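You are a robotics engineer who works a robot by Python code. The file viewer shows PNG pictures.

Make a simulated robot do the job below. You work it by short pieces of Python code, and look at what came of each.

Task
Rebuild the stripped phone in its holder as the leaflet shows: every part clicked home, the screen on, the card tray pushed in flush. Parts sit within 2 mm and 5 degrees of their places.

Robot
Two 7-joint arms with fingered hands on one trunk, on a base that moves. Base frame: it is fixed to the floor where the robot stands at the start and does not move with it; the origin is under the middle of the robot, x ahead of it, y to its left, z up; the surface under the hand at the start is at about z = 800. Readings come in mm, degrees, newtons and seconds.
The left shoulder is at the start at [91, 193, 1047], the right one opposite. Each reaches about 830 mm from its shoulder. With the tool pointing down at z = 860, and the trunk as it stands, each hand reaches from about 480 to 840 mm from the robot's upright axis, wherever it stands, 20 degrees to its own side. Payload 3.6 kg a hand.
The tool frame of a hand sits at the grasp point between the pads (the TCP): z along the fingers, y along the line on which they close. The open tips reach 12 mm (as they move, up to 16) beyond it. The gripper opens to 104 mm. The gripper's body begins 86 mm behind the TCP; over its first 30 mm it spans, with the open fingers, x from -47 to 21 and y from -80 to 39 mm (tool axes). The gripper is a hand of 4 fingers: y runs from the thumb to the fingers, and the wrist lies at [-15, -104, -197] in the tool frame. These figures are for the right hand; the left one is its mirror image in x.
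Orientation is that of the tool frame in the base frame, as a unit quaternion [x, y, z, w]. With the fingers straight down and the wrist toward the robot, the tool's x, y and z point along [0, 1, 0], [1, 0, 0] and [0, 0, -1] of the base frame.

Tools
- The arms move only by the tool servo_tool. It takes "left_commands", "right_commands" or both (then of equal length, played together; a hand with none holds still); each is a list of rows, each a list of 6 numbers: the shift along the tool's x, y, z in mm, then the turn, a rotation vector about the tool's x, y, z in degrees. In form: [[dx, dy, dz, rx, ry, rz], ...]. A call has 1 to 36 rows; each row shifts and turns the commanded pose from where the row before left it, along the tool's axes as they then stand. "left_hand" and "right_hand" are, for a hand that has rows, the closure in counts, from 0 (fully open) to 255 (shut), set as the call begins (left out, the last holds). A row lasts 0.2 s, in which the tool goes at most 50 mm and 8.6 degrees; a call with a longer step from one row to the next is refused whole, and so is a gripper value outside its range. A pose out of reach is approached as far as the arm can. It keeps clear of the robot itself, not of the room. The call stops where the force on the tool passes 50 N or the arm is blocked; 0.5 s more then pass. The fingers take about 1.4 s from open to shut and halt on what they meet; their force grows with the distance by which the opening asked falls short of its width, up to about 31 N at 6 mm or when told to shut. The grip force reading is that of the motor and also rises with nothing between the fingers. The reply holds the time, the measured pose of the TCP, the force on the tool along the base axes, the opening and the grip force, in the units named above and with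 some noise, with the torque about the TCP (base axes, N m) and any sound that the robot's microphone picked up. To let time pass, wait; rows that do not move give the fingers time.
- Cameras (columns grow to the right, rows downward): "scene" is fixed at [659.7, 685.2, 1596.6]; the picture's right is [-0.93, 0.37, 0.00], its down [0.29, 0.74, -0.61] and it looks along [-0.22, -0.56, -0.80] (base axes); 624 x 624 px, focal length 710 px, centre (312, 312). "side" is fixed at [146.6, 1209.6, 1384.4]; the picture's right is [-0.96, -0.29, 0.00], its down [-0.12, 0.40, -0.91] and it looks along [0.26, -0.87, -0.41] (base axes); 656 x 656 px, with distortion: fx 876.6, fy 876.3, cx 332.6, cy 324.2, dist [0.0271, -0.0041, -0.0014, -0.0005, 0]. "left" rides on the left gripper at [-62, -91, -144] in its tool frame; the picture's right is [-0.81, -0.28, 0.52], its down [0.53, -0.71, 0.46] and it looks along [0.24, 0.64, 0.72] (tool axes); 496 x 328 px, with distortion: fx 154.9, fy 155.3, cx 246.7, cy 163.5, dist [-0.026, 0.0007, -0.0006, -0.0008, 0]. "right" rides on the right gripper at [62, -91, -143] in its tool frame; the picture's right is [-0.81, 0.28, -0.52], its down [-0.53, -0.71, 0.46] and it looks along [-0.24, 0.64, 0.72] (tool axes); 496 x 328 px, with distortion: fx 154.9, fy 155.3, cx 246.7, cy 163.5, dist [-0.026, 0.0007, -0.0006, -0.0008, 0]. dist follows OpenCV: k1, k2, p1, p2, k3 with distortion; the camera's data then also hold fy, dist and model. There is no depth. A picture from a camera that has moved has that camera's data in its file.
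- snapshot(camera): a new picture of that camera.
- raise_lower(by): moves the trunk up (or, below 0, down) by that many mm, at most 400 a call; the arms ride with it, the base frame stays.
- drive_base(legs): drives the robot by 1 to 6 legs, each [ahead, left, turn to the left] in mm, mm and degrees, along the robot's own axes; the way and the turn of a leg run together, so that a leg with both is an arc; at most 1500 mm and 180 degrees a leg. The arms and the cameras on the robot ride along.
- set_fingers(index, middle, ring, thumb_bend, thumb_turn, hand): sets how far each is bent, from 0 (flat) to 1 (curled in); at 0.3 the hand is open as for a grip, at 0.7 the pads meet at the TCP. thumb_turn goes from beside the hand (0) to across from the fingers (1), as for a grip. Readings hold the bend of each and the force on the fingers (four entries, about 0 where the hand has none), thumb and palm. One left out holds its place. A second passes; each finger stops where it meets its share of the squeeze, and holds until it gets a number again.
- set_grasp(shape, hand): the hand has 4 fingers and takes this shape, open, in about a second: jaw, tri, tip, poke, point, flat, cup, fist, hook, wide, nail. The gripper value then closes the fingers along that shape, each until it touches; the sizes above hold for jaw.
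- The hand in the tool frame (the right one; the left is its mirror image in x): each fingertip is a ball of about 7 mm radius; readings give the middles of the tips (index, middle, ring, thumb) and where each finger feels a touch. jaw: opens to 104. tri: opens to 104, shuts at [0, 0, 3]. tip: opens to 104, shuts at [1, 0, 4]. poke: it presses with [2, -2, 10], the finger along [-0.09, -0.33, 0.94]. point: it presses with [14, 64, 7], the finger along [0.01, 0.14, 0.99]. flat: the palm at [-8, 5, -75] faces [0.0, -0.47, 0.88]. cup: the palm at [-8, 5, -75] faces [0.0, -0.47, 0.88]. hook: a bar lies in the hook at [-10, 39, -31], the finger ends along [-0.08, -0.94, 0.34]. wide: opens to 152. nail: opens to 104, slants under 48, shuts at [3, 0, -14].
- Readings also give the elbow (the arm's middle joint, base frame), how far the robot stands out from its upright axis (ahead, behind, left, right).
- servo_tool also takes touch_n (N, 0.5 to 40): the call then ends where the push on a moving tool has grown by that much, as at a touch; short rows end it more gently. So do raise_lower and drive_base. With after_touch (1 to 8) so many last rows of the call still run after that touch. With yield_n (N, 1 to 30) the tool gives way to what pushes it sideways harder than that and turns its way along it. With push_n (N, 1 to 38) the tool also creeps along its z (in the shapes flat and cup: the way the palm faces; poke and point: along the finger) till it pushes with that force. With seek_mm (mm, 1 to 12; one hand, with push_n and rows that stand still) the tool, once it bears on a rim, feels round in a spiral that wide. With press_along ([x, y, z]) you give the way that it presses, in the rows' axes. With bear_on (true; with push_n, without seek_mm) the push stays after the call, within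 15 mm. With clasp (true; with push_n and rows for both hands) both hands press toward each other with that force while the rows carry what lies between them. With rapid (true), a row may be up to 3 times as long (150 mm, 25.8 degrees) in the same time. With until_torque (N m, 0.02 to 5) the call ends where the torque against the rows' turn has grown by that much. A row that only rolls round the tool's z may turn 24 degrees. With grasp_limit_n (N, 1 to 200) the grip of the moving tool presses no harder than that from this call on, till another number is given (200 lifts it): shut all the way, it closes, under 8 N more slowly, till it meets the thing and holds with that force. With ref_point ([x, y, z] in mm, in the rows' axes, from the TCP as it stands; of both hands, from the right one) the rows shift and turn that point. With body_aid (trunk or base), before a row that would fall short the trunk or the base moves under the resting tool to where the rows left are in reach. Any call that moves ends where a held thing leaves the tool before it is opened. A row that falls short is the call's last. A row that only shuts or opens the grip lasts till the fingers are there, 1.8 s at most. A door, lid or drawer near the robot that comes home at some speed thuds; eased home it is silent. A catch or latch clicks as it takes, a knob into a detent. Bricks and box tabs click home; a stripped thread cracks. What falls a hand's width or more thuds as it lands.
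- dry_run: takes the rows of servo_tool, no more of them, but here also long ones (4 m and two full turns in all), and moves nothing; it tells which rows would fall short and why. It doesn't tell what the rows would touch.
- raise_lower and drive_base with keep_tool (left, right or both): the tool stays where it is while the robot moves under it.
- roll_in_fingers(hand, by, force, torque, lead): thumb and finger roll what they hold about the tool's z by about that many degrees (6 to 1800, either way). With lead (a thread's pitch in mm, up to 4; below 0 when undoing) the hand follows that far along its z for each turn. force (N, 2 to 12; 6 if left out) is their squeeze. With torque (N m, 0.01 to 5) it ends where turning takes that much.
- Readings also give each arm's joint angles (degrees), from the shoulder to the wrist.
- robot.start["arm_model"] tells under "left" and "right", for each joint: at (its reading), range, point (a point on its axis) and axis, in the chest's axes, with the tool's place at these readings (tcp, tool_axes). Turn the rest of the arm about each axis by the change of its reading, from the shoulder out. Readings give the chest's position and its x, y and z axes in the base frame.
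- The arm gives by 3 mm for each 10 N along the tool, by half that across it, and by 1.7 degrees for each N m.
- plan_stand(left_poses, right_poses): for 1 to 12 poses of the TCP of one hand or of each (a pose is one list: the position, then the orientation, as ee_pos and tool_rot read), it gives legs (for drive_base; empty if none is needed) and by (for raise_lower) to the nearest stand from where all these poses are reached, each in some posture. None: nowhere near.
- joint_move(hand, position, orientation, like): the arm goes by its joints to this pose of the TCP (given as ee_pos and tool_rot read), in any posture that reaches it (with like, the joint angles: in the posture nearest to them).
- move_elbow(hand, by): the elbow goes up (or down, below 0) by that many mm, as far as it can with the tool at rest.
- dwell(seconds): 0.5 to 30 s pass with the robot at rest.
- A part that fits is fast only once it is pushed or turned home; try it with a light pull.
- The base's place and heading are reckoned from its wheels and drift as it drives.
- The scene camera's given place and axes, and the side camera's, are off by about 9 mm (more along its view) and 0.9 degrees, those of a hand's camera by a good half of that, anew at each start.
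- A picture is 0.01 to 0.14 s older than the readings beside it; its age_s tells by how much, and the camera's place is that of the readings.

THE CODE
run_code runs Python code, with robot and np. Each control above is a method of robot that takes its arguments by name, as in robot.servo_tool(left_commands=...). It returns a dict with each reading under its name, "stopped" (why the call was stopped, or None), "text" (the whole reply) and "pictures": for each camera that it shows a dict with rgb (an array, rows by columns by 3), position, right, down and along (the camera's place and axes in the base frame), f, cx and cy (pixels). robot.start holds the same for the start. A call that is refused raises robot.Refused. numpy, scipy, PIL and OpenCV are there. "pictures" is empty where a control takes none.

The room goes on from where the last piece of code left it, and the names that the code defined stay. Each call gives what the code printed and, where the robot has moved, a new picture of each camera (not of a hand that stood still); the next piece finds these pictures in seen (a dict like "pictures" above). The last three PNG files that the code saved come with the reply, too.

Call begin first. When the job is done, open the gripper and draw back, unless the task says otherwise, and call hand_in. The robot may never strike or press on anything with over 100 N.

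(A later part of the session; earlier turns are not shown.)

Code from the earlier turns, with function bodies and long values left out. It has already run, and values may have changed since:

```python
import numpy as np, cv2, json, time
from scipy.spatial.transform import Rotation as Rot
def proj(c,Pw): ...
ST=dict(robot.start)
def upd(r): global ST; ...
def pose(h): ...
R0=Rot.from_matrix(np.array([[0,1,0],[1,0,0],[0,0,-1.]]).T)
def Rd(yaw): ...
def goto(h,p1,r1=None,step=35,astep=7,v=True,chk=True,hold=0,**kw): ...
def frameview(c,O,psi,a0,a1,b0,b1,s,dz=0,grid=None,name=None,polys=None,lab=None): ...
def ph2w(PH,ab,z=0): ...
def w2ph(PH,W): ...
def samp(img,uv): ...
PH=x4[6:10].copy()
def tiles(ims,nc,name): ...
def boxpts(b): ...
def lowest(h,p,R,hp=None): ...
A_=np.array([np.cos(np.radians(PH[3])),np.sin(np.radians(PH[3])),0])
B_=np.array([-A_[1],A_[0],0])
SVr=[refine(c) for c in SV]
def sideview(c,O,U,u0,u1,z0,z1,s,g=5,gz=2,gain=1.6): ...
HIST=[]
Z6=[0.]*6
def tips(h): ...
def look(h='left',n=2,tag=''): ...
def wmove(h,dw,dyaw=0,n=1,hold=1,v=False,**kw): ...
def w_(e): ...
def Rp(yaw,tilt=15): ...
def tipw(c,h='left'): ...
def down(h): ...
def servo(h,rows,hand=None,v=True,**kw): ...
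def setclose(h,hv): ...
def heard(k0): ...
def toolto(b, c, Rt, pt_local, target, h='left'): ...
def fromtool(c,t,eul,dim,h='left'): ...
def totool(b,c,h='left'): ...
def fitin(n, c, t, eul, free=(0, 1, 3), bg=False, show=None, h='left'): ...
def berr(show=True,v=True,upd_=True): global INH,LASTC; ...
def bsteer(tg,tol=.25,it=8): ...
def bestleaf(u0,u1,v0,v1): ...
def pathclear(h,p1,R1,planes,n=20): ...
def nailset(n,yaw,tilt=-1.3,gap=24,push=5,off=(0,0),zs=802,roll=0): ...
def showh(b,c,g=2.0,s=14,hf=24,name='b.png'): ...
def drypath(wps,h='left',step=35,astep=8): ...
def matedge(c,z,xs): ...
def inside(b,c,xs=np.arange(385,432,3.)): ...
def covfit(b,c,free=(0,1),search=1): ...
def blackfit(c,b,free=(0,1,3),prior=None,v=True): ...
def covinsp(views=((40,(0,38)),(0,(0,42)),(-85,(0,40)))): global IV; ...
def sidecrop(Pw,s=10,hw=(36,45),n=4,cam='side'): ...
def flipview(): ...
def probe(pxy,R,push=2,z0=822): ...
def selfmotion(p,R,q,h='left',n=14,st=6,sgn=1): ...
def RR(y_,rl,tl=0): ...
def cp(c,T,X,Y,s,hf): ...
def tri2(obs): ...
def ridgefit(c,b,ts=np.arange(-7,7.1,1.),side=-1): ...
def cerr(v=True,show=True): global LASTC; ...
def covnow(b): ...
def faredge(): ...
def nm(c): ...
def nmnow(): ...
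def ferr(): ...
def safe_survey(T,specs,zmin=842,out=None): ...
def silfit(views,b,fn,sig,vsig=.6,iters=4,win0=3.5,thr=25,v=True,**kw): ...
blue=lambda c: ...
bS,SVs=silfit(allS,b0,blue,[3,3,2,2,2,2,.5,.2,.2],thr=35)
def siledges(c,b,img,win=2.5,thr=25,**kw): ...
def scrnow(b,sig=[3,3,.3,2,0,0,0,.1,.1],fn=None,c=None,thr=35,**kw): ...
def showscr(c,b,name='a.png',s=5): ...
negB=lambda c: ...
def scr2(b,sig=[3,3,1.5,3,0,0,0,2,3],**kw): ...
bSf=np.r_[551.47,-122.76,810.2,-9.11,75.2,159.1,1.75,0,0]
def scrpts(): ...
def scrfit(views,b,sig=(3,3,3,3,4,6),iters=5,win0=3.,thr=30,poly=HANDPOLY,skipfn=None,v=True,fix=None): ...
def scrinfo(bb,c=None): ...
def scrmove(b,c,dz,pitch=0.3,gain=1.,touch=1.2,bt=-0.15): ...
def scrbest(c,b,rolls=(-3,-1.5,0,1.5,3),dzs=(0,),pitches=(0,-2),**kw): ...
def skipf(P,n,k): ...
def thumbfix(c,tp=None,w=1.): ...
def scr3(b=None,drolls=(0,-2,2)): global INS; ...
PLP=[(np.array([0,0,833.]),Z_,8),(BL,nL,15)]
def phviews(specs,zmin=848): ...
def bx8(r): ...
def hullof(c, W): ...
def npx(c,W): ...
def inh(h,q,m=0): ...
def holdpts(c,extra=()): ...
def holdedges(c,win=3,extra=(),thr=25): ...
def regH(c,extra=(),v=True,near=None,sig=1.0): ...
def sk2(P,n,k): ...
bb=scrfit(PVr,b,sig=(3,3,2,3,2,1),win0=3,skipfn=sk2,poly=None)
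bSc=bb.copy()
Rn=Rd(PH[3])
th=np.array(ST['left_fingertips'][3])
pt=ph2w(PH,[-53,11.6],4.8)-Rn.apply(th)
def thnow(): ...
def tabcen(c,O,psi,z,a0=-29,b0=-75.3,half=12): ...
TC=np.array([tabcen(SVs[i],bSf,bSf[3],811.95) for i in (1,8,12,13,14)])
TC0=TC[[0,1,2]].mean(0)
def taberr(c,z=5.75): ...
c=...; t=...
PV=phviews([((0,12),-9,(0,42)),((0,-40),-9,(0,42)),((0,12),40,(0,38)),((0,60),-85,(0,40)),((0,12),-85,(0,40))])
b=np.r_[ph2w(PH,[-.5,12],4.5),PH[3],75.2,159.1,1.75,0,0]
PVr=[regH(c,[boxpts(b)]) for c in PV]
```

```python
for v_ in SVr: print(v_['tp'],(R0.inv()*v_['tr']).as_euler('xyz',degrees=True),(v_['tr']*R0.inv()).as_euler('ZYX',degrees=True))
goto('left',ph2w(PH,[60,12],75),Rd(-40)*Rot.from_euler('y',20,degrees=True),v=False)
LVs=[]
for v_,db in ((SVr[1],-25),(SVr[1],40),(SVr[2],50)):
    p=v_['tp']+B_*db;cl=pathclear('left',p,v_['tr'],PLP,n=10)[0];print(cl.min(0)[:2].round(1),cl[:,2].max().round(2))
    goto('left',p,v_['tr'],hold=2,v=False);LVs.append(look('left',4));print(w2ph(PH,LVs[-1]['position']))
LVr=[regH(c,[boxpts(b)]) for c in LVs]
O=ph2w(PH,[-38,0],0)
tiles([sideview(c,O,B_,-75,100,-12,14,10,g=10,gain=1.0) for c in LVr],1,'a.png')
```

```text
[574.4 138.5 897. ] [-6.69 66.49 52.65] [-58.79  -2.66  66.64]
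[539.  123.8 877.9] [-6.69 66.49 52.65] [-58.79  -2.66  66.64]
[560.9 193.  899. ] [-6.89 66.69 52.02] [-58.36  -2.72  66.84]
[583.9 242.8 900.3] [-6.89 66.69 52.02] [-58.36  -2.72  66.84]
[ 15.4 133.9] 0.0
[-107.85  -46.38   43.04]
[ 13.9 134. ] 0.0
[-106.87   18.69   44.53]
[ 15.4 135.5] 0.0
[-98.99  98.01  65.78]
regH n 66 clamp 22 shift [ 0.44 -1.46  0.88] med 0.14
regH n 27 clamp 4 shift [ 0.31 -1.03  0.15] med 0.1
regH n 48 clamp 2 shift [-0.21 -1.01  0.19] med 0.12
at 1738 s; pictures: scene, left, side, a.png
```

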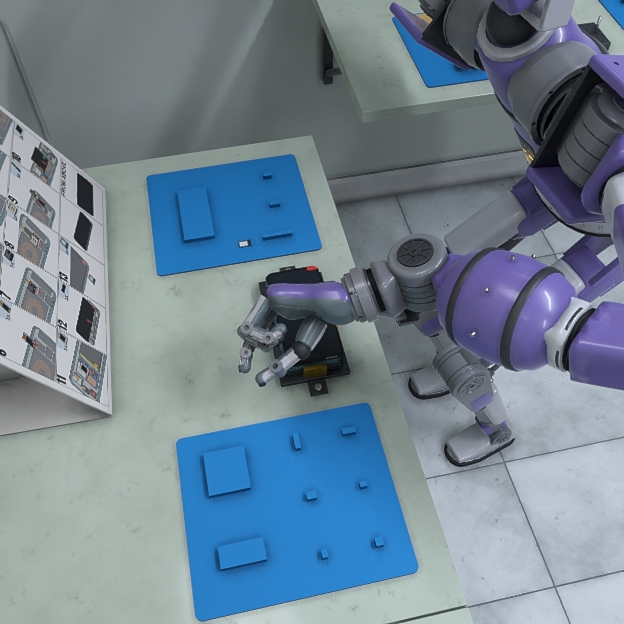

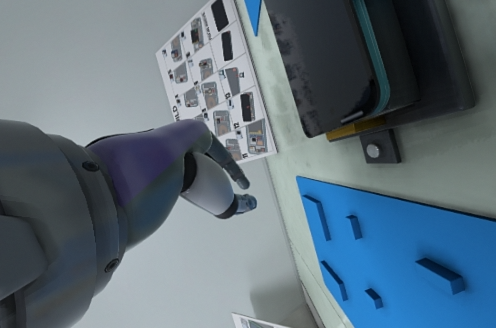

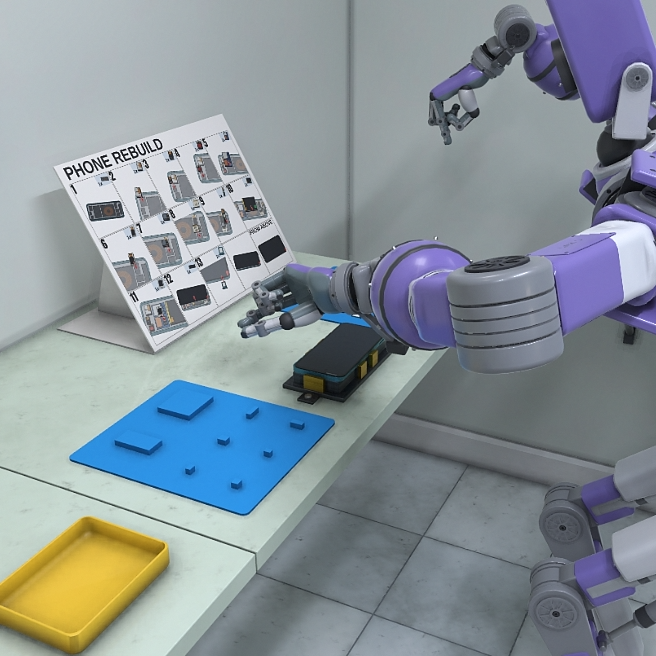

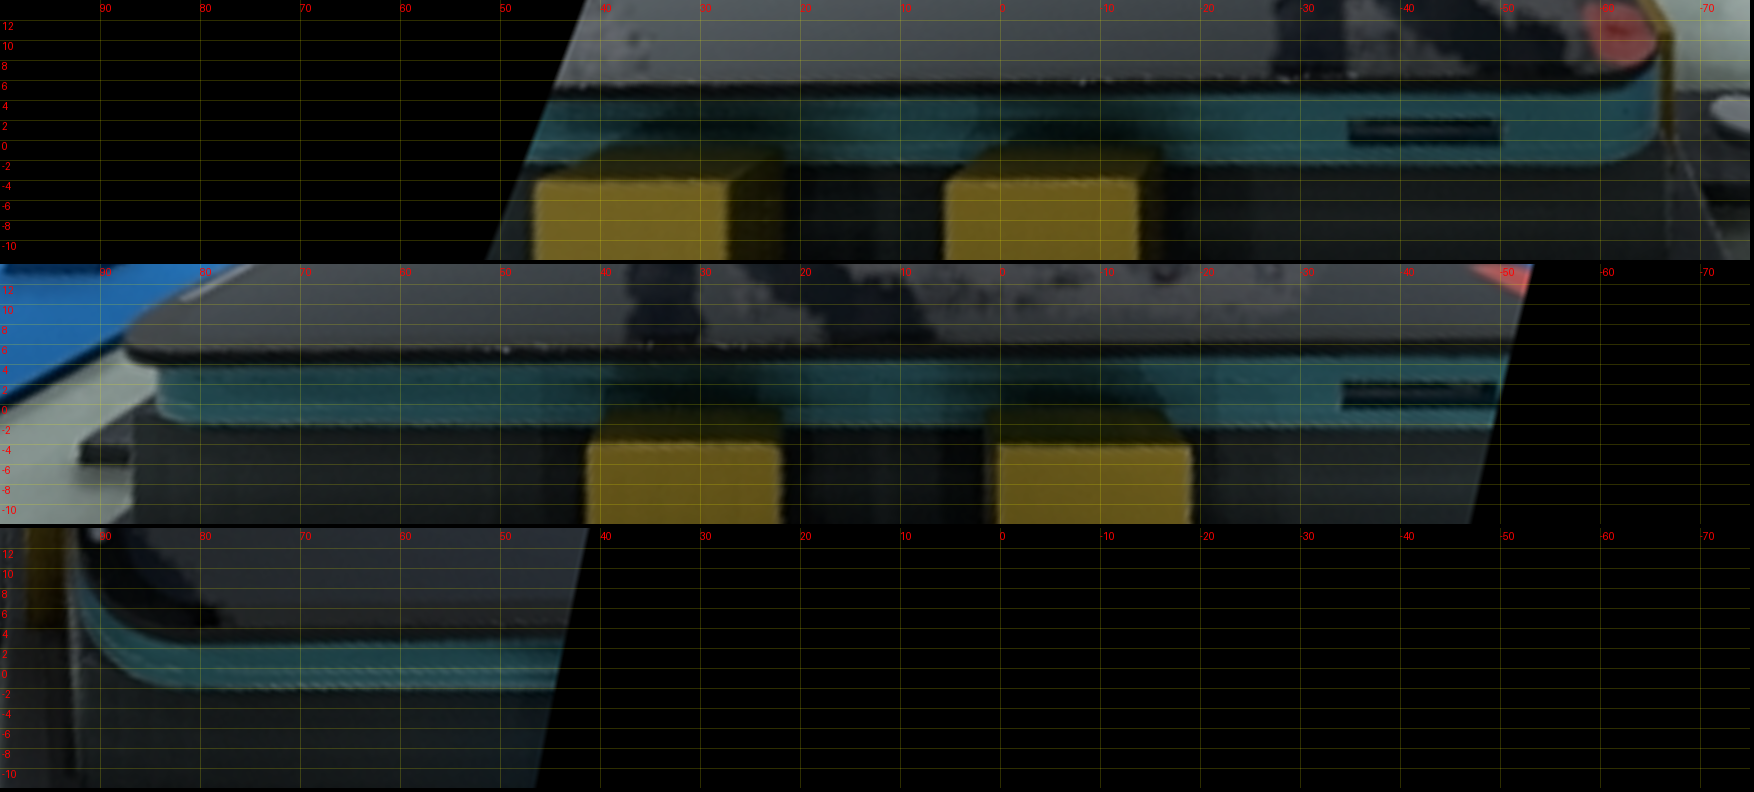

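```python
bSc=np.r_[ph2w(PH,[-1.6,12],4.5),PH[3]+.85,75.2,159.1,1.75,0,0]
goto('left',ph2w(PH,[30,50],62),Rd(-25),v=False)
setclose('left',0);upd(robot.dwell(seconds=1));th=np.array(ST['left_fingertips'][3]);print(th)
for tl in (-18,-12,-8):
    Rn=RR(PH[3],0,tl);pt=ph2w(PH,[-53,52],3.5)-Rn.apply(th)
    o=drypath([(pt+[0,0,25],Rn),(pt,Rn),(pt+A_*8,Rn)]);print(tl,o,w2ph(PH,pt),lowest('left',pt,Rn))
    if o[1].startswith('every'): break
goto('left',pt+[0,0,25],Rn,v=False,step=15,hold=0);goto('left',pt+[0,0,10],Rn,v=False,step=8,hold=2);t,c=thnow()
r=wmove('left',w_([-53-t[0],52-t[1]])+[0,0,3.7-t[2]],n=8,hold=2,touch_n=1.5,v=True);t,c=thnow();print(taberr(c,6.5));showscr(c,bSc)
```

```text
[  0.1 -58.9   0.9]
-18 (6, 'left hand would fall short: row 4 (row 4: joint 4 at its end (1 is at the shoulder); short by 5.0 mm and 3.0 degrees; another posture of the arm reaches the last pose; with body_aid the robot looks for a place from which the rows are in reach)\nleft fingertips at the last pose, as now bent (base fram') [ 2.74 51.9  22.56] 816.7568248041837
-12 (5, 'every row is in reach\nleft fingertips at the last pose, as now bent (base frame): [[543.0, 169.0, 853.0], [474.0, 189.0, 888.0], [472.0, 205.0, 895.0], [430.0, 187.0, 830.0]]') [ 4.43 51.9  16.63] 817.4032631137238
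regH n 106 clamp 25 shift [-0.21 -0.03  0.91] med 0.06
thumb [-51.07  52.32  12.7 ] raw [-50.96  52.66  12.32]
t=1753.7 pos=[478.6, 180.0, 841.3] F=[0.1, -0.1, 0.0] w=91.6 gf=0.1 meanF=[-0.02, -0.01, 0.33]
regH n 104 clamp 25 shift [ 0.2  -0.37  0.1 ] med 0.06
thumb [-53.99  52.44   2.68] raw [-54.46  53.01   2.72]
[-0.27 -0.38]
at 1754 s; pictures: scene, left, side, a.png
```

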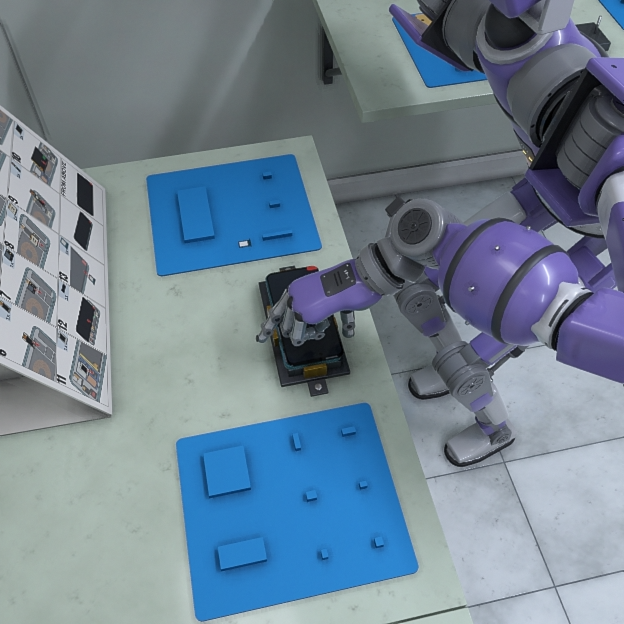

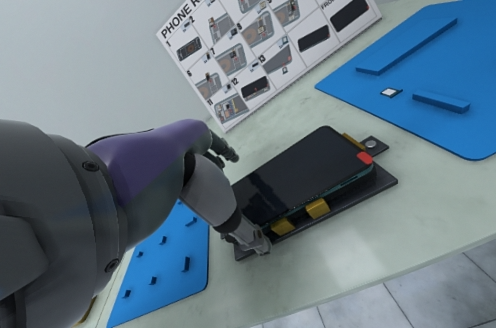

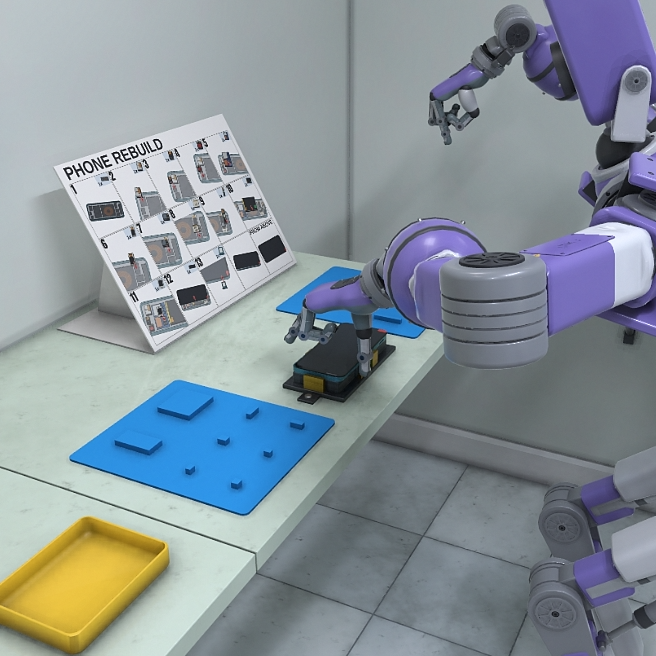

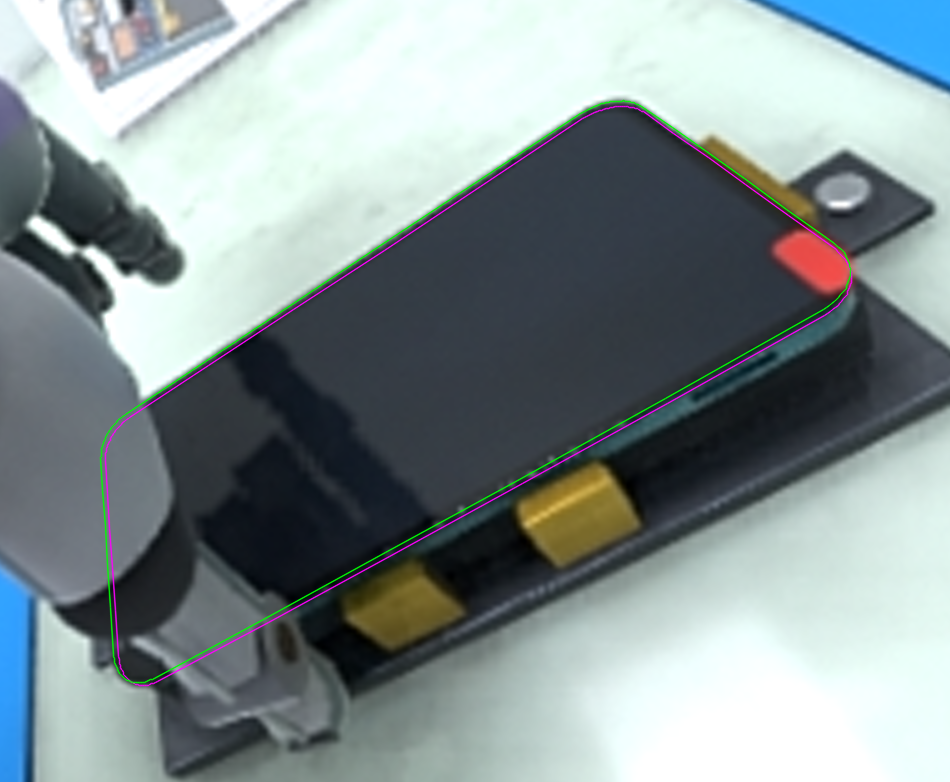

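```python
def faredgeS(c,z=6.5,bs=np.arange(-55,76,5.)):
    As=np.linspace(30,46,65);o=[]
    for bb in bs:
        p=samp(c['rgbf'].mean(2),proj(c,np.array([ph2w(PH,[a_,bb],z) for a_ in As])))
        if np.isnan(p).any() or p[-6:].mean()-p[:6].mean()<60: continue
        th=(p[-6:].mean()+p[:6].mean())/2;k=np.argmax(p>th);o.append((bb,As[k-1]+(th-p[k-1])/(p[k]-p[k-1])*.25))
    o=np.array(o);f=np.polyfit(o[:,0],o[:,1],1);e=np.polyval(f,[-67.5,12,91.5])-37.6;print('   far edge err R,C,L',e.round(2),'n',len(o),'sd',np.std(o[:,1]-np.polyval(f,o[:,0])).round(2));return e
e0=faredgeS(c)
for d in (3.,1.4,1.,.8,.7,.7,.7):
    r=wmove('left',w_([d,0.]),n=max(2,int(d/.35)),hold=2,touch_n=1.3,v=False);t,c=thnow();e=faredgeS(c);print('   tab err',taberr(c,6.5),tips('left'))
    if e[2]>e[0]-.6 or r['stopped']: break
```

```text
far edge err R,C,L [-0.22 -1.2  -2.17] n 27 sd 0.2
regH n 104 clamp 24 shift [-0.27 -0.27  0.39] med 0.08
thumb [-49.96  52.38   3.86] raw [-49.7   52.46   3.74]
   far edge err R,C,L [-0.31 -1.06 -1.8 ] n 27 sd 0.25
   tab err [-0.35 -0.36] idx [-0.1 57.7  1.8] th [  0.1 -58.9   0.9] ff [0.0, 0.1, 0.1, 0.1, 0.0, 0.0]
regH n 106 clamp 25 shift [ 0.06  0.13 -0.08] med 0.07
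thumb [-48.95  52.94   3.61] raw [-49.87  52.94   3.84]
   far edge err R,C,L [-0.12 -0.94 -1.77] n 27 sd 0.17
   tab err [-0.32 -0.42] idx [-0.1 57.7  1.8] th [  0.1 -58.9   0.9] ff [0.1, 0.1, 0.1, 0.0, 0.1, 0.0]
regH n 105 clamp 24 shift [ 0.14  0.12 -0.19] med 0.05
thumb [-48.93  52.93   3.49] raw [-49.97  52.92   3.84]
   far edge err R,C,L [-0.19 -1.01 -1.84] n 27 sd 0.16
   tab err [-0.33 -0.41] idx [-0.1 57.7  1.8] th [  0.1 -58.9   0.9] ff [0.0, 0.0, 0.0, 0.0, 0.0, 0.0]
regH n 106 clamp 24 shift [-0.47 -0.71 -0.02] med 0.07
thumb [-47.89  52.65   2.35] raw [-47.1   53.87   3.22]
   far edge err R,C,L [-0.34 -1.03 -1.72] n 27 sd 0.37
   tab err [-0.26 -0.37] idx [-0.1 57.7  1.8] th [  0.1 -58.9   0.9] ff [0.1, 0.1, 0.0, 0.0, 0.1, 0.0]
regH n 108 clamp 25 shift [-0.26 -0.12  0.67] med 0.07
thumb [-47.39  52.64   2.78] raw [-47.01  52.78   2.34]
   far edge err R,C,L [-0.27 -0.72 -1.17] n 27 sd 0.28
   tab err [-0.34 -0.21] idx [-0.1 57.7  1.8] th [  0.1 -58.9   0.9] ff [0.1, 0.0, 0.0, 0.1, 0.0, 0.1]
regH n 108 clamp 25 shift [-0.09 -0.51  0.16] med 0.07
thumb [-46.62  52.41   2.61] raw [-45.88  53.16   2.22]
   far edge err R,C,L [-0.17 -0.53 -0.89] n 27 sd 0.47
   tab err [-0.2 -0.2] idx [-0.1 57.7  1.8] th [  0.1 -58.9   0.9] ff [0.1, 0.0, 0.0, 0.1, 0.2, 0.1]
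regH n 109 clamp 25 shift [ 0.42  0.03 -0.33] med 0.07
thumb [-45.97  52.9    1.72] raw [-47.34  53.54   1.44]
   far edge err R,C,L [-0.38  0.23  0.84] n 27 sd 0.32
   tab err [-0.41  0.28] idx [-0.1 57.7  1.8] th [  0.1 -58.9   0.9] ff [0.0, 0.1, 0.1, 0.0, 0.1, 0.0]
at 1776 s; pictures: scene, left, side
```

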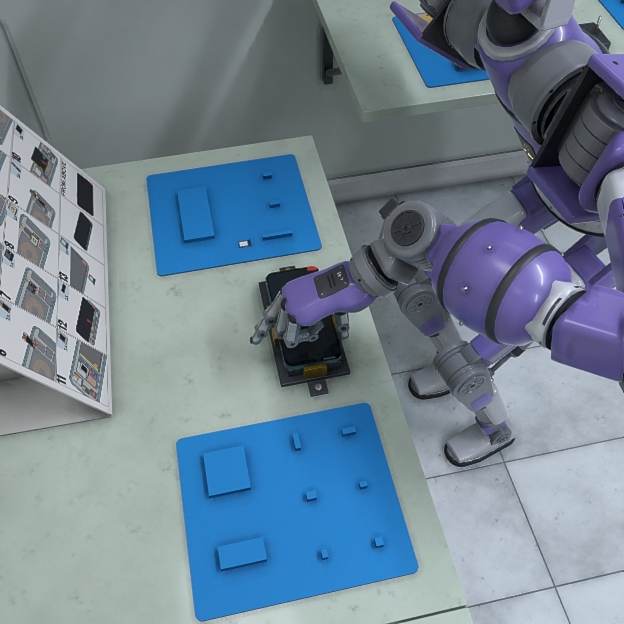

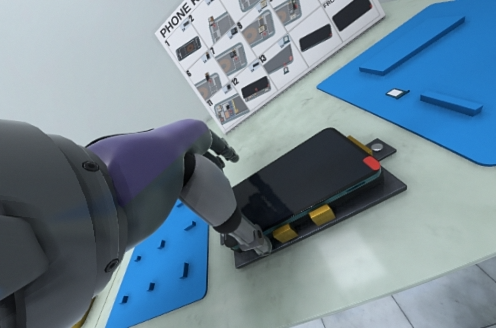

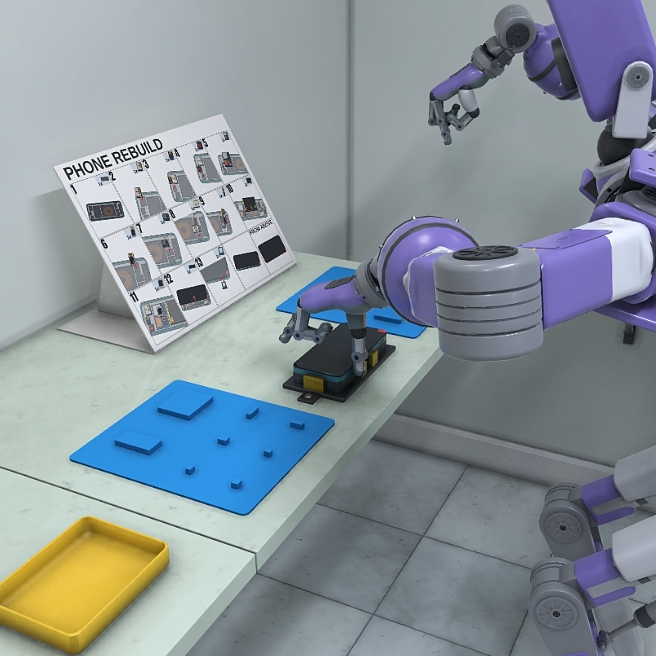

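```python
wmove('left',w_([-3,0]),n=2,hold=0);wmove('left',np.array([0,0,45.]),n=3,hold=0);setclose('left',230)
def scrinsp():
    global PVr
    PV=phviews([((0,60),-85,(0,40)),((0,12),-85,(0,40)),((0,-40),-9,(0,42)),((5,-62),-9,(0,42)),((0,12),40,(0,38)),((0,-30),40,(0,38))])
    b=np.r_[ph2w(PH,[0,12],4.6),PH[3],75.2,159.1,1.75,0,0]
    PVr=[regH(c,[boxpts(b)]) for c in PV]
    tiles([frameview(c,PH[:3],PH[3],-50,50,-80,104,5,dz=6.4,polys=[[(-37.6,-67.55),(-37.6,91.55),(37.6,91.55),(37.6,-67.55)]]) for c in PVr],2,'a.png')
    bb=scrfit(PVr,b,sig=(3,3,2,3,2,1),win0=3,skipfn=sk2,poly=None);scrinfo(bb);return bb
bSc=scrinsp()
```

```text
regH n 81 clamp 6 shift [-0.26 -1.37  0.11] med 0.05
regH n 46 clamp 12 shift [ 0.42 -1.42 -0.23] med 0.07
regH n 100 clamp 26 shift [ 0.22 -0.4   0.51] med 0.18
regH n 108 clamp 26 shift [1.32 0.07 0.63] med 0.2
regH n 44 clamp 44 shift [ 0.05 -0.26  0.03] med 0.07
regH n 48 clamp 45 shift [ 0.56 -0.05  0.4 ] med 0.1
scrfit n 760 med px 0.2 out 160
centre [-0.61 12.32  5.04] ypr -0.38 [ 0.05 -0.17]  
  corners NR,FR,NL,FL [[-1.1, 0.6, 1.3], [-1.1, 0.1, 1.2], [-0.1, 0.6, 0.8], [-0.1, 0.1, 0.8]]
at 1793 s; pictures: scene, left, side, a.png
```

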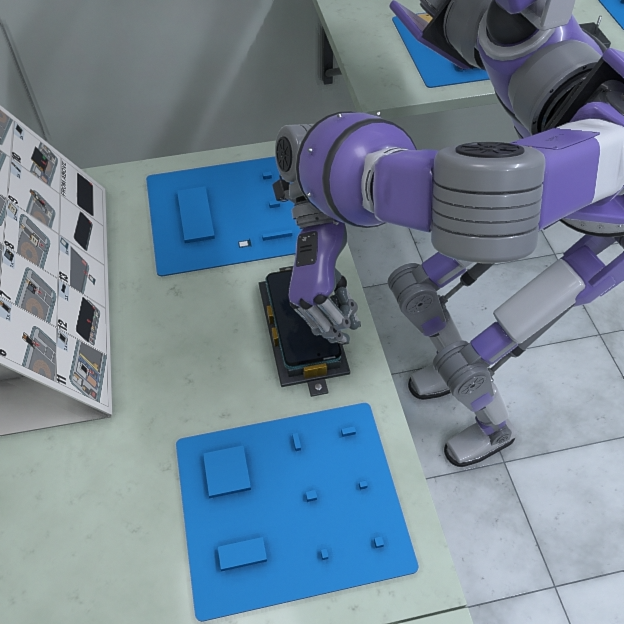

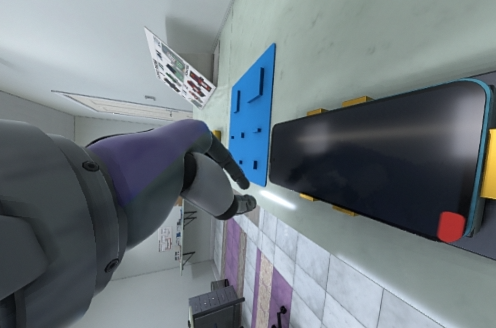

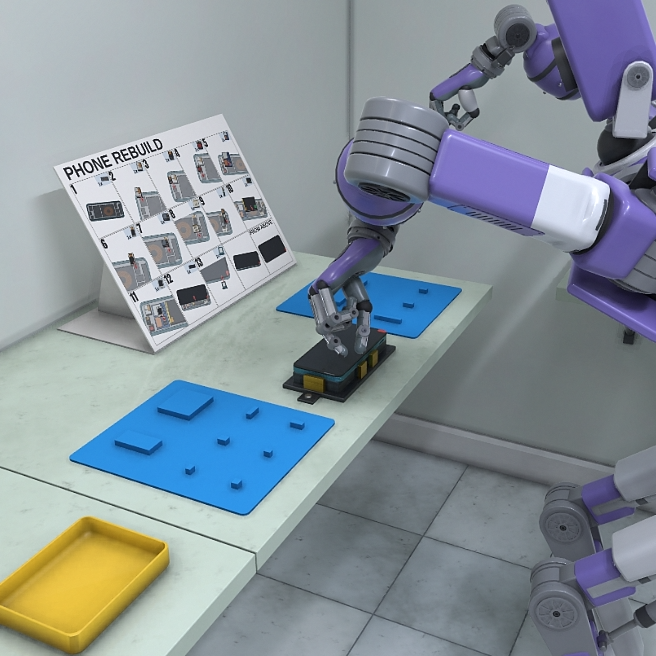

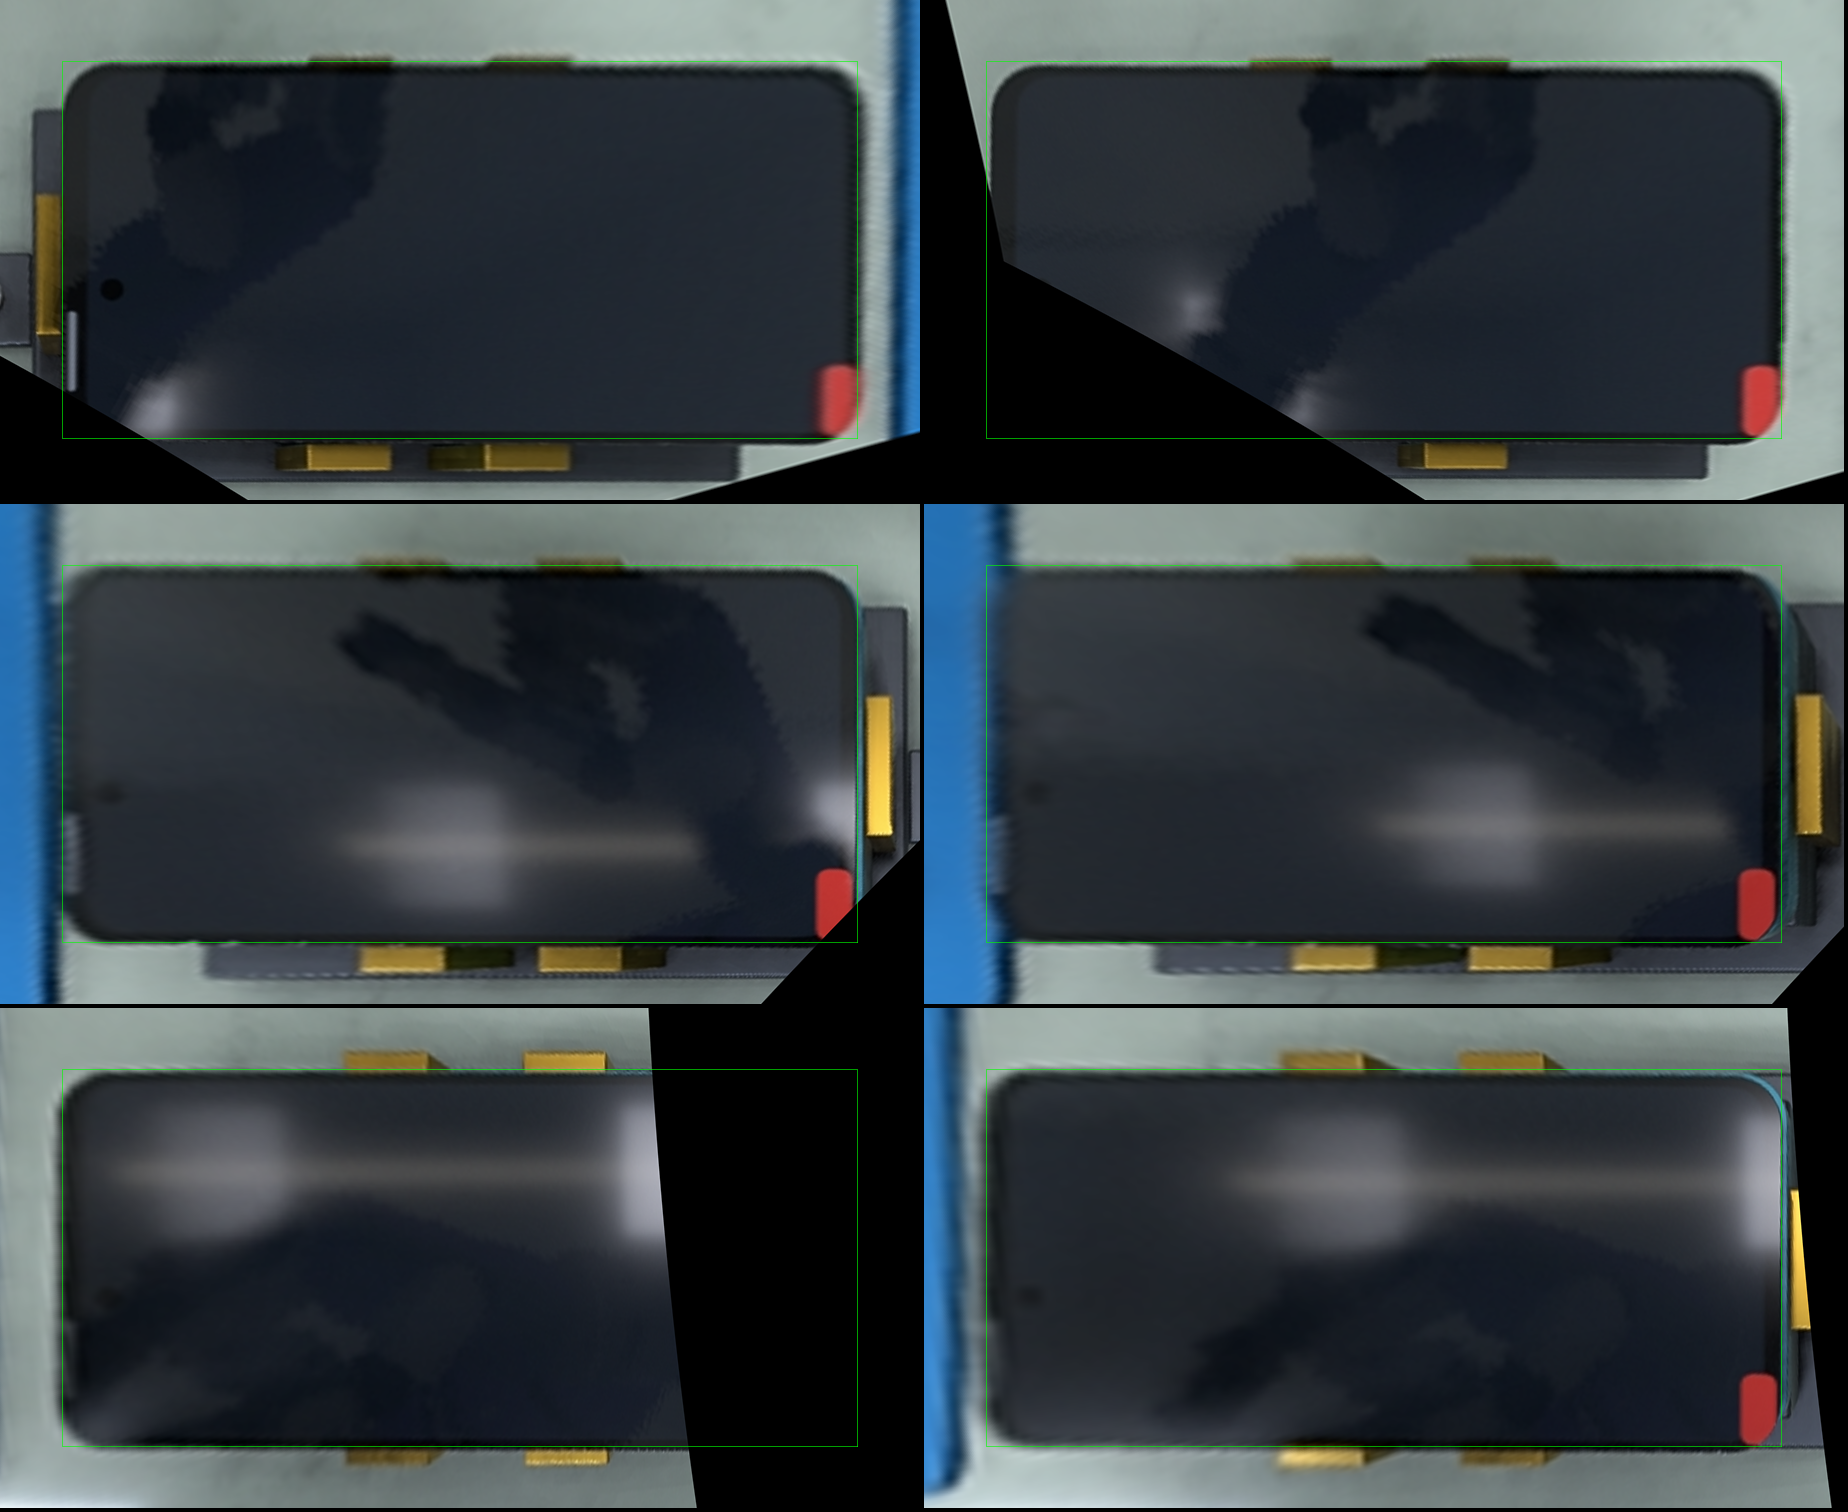

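```python
goto('left',ph2w(PH,[15,-20],62),Rd(0),v=False)
setclose('left',0);upd(robot.dwell(seconds=1));th=np.array(ST['left_fingertips'][3]);print(th)
Rn=RR(PH[3],0,-12);pt=ph2w(PH,[-52,-30],3.)-Rn.apply(th)
o=drypath([(pt+[0,0,25],Rn),(pt,Rn),(pt+A_*8,Rn)]);print(o[1][:100])
goto('left',pt+[0,0,25],Rn,v=False,step=15,hold=0);goto('left',pt+[0,0,10],Rn,v=False,step=8,hold=2);t,c=thnow()
r=wmove('left',w_([-51.5-t[0],-30-t[1]])+[0,0,3.-t[2]],n=8,hold=2,touch_n=1.5,v=False);t,c=thnow();e0=taberr(c,6.5);print(e0)
k0=len(HIST)
for i in range(9):
    d=max(.6,min(2.5,(-46.2-t[0])*.55))
    r=wmove('left',w_([d,0.]),n=max(2,int(d/.35)),hold=2,touch_n=1.2,v=False);t,c=thnow();e=taberr(c,6.5);print('   tab moved',e-e0,tips('left'))
    if e[0]-e0[0]>.45 or r['stopped']: break
wmove('left',w_([-3,0]),n=2,hold=0);wmove('left',np.array([0,0,45.]),n=3,hold=0);setclose('left',230)
bSc=scrinsp()
```

```text
[  0.5 -58.8   2.2]
every row is in reach
left fingertips at the last pose, as now bent (base frame): [[532.0, 87.0, 853
regH n 107 clamp 4 shift [ 0.73  0.31 -0.79] med 0.06
thumb [-50.59 -29.14  12.61] raw [-51.27 -29.92  13.69]
regH n 107 clamp 6 shift [ 1.16  0.88 -0.65] med 0.07
thumb [-52.15 -30.82   1.66] raw [-53.99 -31.78   3.11]
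[-0.26  0.69]
regH n 108 clamp 6 shift [ 0.52  0.68 -0.05] med 0.06
thumb [-50.19 -29.4    1.96] raw [-51.01 -30.8    2.21]
   tab moved [-0.    0.06] idx [ 0.3 57.6  1.6] th [  0.5 -58.8   2.2] ff [0.0, 0.0, 0.0, 0.0, 0.0, 0.0]
regH n 110 clamp 6 shift [ 0.17  1.7  -0.43] med 0.06
thumb [-47.53 -29.28   1.99] raw [-47.8  -31.21   2.61]
   tab moved [0.02 0.02] idx [ 0.3 57.6  1.6] th [  0.5 -58.8   2.2] ff [0.0, 0.0, 0.0, 0.0, 0.0, 0.1]
regH n 110 clamp 6 shift [ 0.89  1.38 -1.06] med 0.06
thumb [-46.64 -29.49   1.94] raw [-48.53 -31.12   3.31]
   tab moved [-0.02  0.02] idx [ 0.3 57.6  1.6] th [  0.5 -58.8   2.2] ff [0.1, 0.0, 0.0, 0.1, 0.1, 0.0]
regH n 112 clamp 6 shift [ 1.96  1.19 -0.49] med 0.07
thumb [-45.68 -29.55   1.85] raw [-47.75 -30.9    2.81]
   tab moved [-0.08  0.03] idx [ 0.3 57.6  1.6] th [  0.5 -58.8   2.2] ff [0.0, 0.0, 0.1, 0.0, 0.0, 0.1]
regH n 112 clamp 6 shift [ 1.91  1.23 -0.45] med 0.06
thumb [-45.73 -29.51   1.89] raw [-47.75 -30.9    2.81]
   tab moved [-0.05  0.04] idx [ 0.3 57.6  1.6] th [  0.5 -58.8   2.2] ff [0.1, 0.0, 0.1, 0.0, 0.0, 0.0]
regH n 112 clamp 6 shift [ 0.78  1.   -0.26] med 0.07
thumb [-44.74 -29.81   1.82] raw [-46.23 -30.25   2.51]
   tab moved [ 0.99 -0.03] idx [ 0.3 57.6  1.6] th [  0.5 -58.8   2.2] ff [0.0, 0.1, 0.1, 0.1, 0.2, 0.0]
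regH n 95 clamp 26 shift [-0.35 -1.36  1.21] med 0.15
regH n 46 clamp 12 shift [ 0.05 -0.47 -0.4 ] med 0.04
regH n 94 clamp 26 shift [1.08 0.07 0.64] med 0.18
regH n 102 clamp 26 shift [0.06 0.71 0.29] med 0.19
regH n 46 clamp 46 shift [ 1.07 -0.76  0.81] med 0.08
regH n 48 clamp 45 shift [ 0.43 -0.59  0.77] med 0.11
scrfit n 790 med px 0.21 out 155
centre [-0.13 12.41  5.24] ypr 0.06 [ 0.21 -0.08]  
  corners NR,FR,NL,FL [[-0.1, 0.4, 1.5], [-0.1, 0.4, 1.2], [-0.2, 0.4, 1.3], [-0.2, 0.4, 1.0]]
at 1846 s; pictures: scene, side, a.png
```

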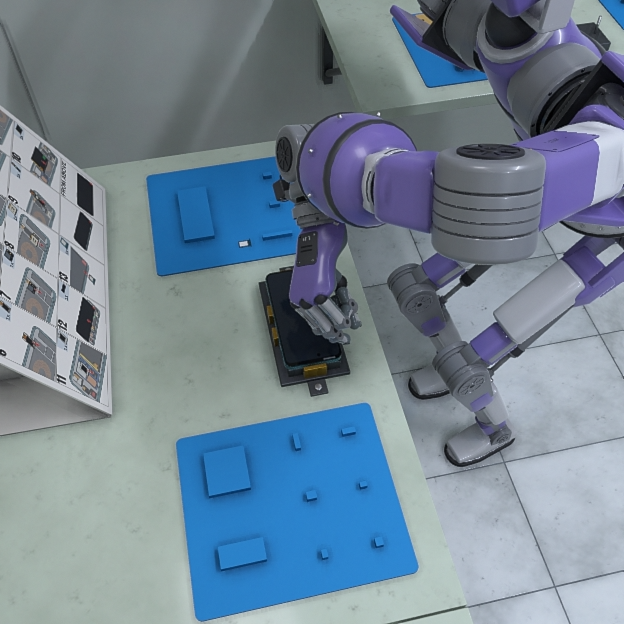

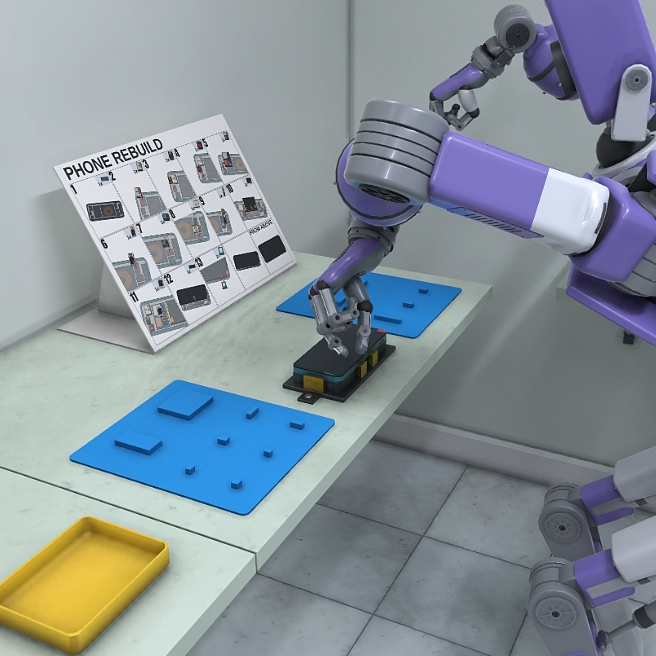

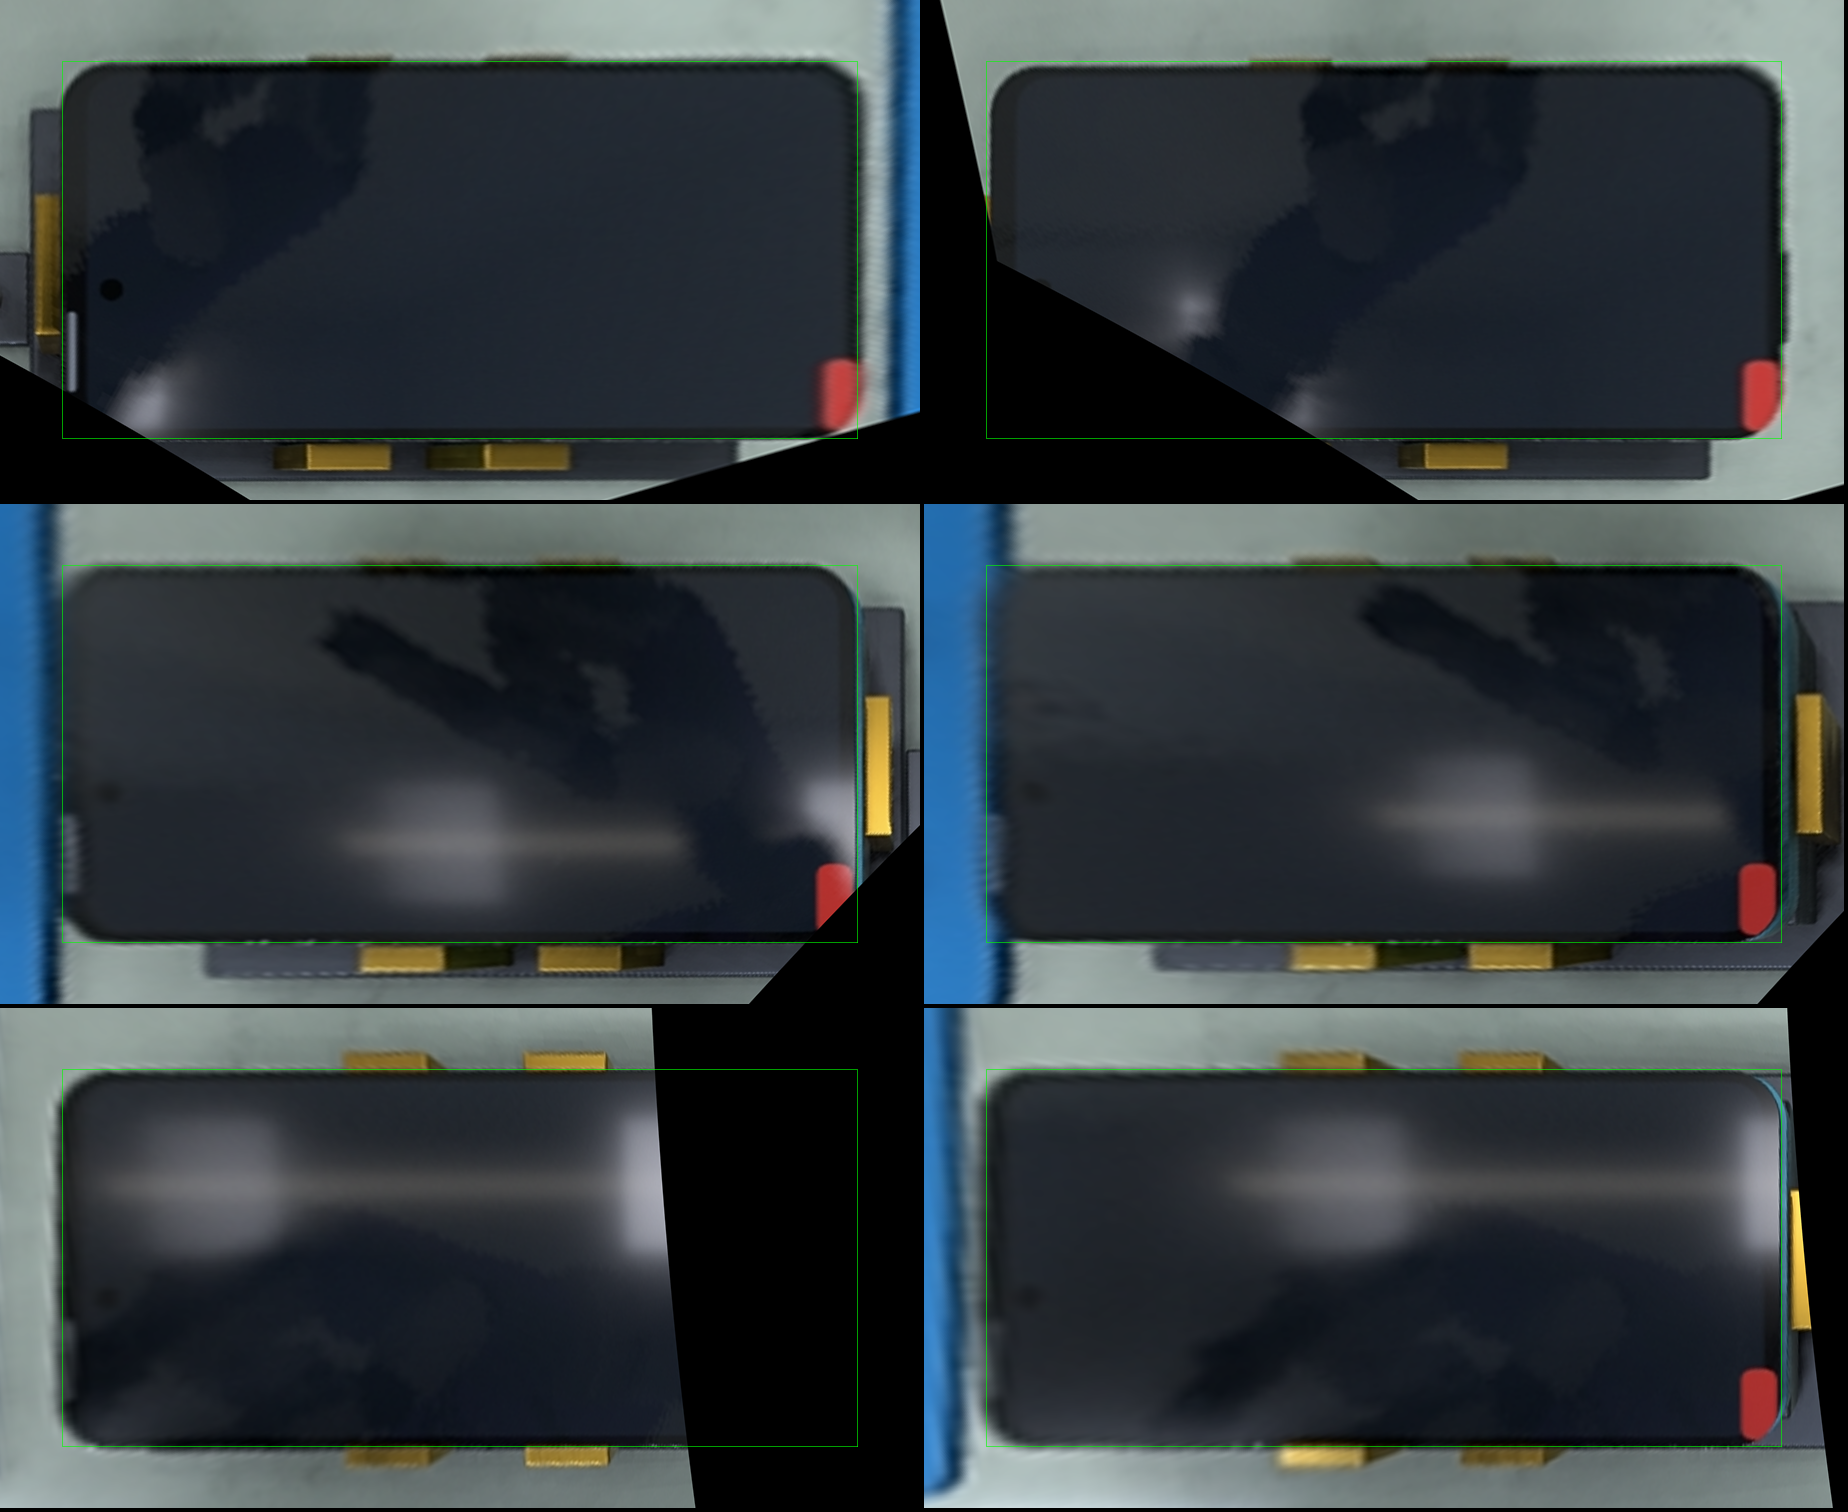

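```python
T=ph2w(PH,[0,12],6.6);R=Rp(-45,27)
goto('left',T+[0,0,55],Rd(0),v=False);goto('left',T+[0,0,45],R,v=False)
upd(robot.set_grasp(shape='poke',hand='left'));upd(robot.dwell(seconds=.8))
tp=np.array(ST['left_fingertips'][0]);p=T+[0,0,7+4]-R.apply(tp);goto('left',p,R,step=10,hold=2,v=False)
c=regH(look('left',3),[boxpts(bSc)]);print('tip',w2ph(PH,tipw(c)),taberr(c,6.6))
k0=len(HIST)
wmove('left',np.array([0,0,-7.]),n=14,hold=0,touch_n=1.5,v=True)
for f in (2.5,5,8,12):
    if heard(k0): break
    servo('left',[Z6]*6,push_n=f,press_along=down('left'));c=regH(look('left',3),[boxpts(bSc)],v=False);print(f,'tip',w2ph(PH,tipw(c)),taberr(c,6.6))
print('HEARD',heard(k0))
```

```text
regH n 109 clamp 4 shift [ 0.29 -0.11  0.4 ] med 0.05
tip [-0.21 11.81 16.85] [ 1.41 -0.11]
t=1856.6 pos=[468.2, 143.4, 841.7] F=[0.8, 0.3, 1.4] w=0.0 gf=0.0 STOP: stopped in row 11 (left hand): the force on the tool changed by as much as was asked; the commanded pose now l | left_touch: [[-1.8, -1.4, 8.9], None, None, None]
t=1857.9 pos=[469.3, 143.2, 840.5] F=[0.1, -0.3, 3.0] w=0.0 gf=0.0 meanF=[-0.1, -0.35, 1.96] | left_touch: [[-2.2, -1.6, 7.4], None, None, None]
2.5 tip [ 0.99 12.4  13.2 ] [ 2.66 -0.91]
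t=1859.6 pos=[469.2, 143.0, 840.1] F=[-0.5, 0.6, 4.0] w=0.0 gf=0.0 meanF=[-0.07, 0.18, 4.38] | left_touch: [[-2.4, -1.9, 8.0], None, None, None] | heard: snap
5 tip [ 0.17 13.14 12.67] [ 2.5  -0.66]
HEARD [(1859.6, 'snap')]
at 1860 s; pictures: scene, left, side
```

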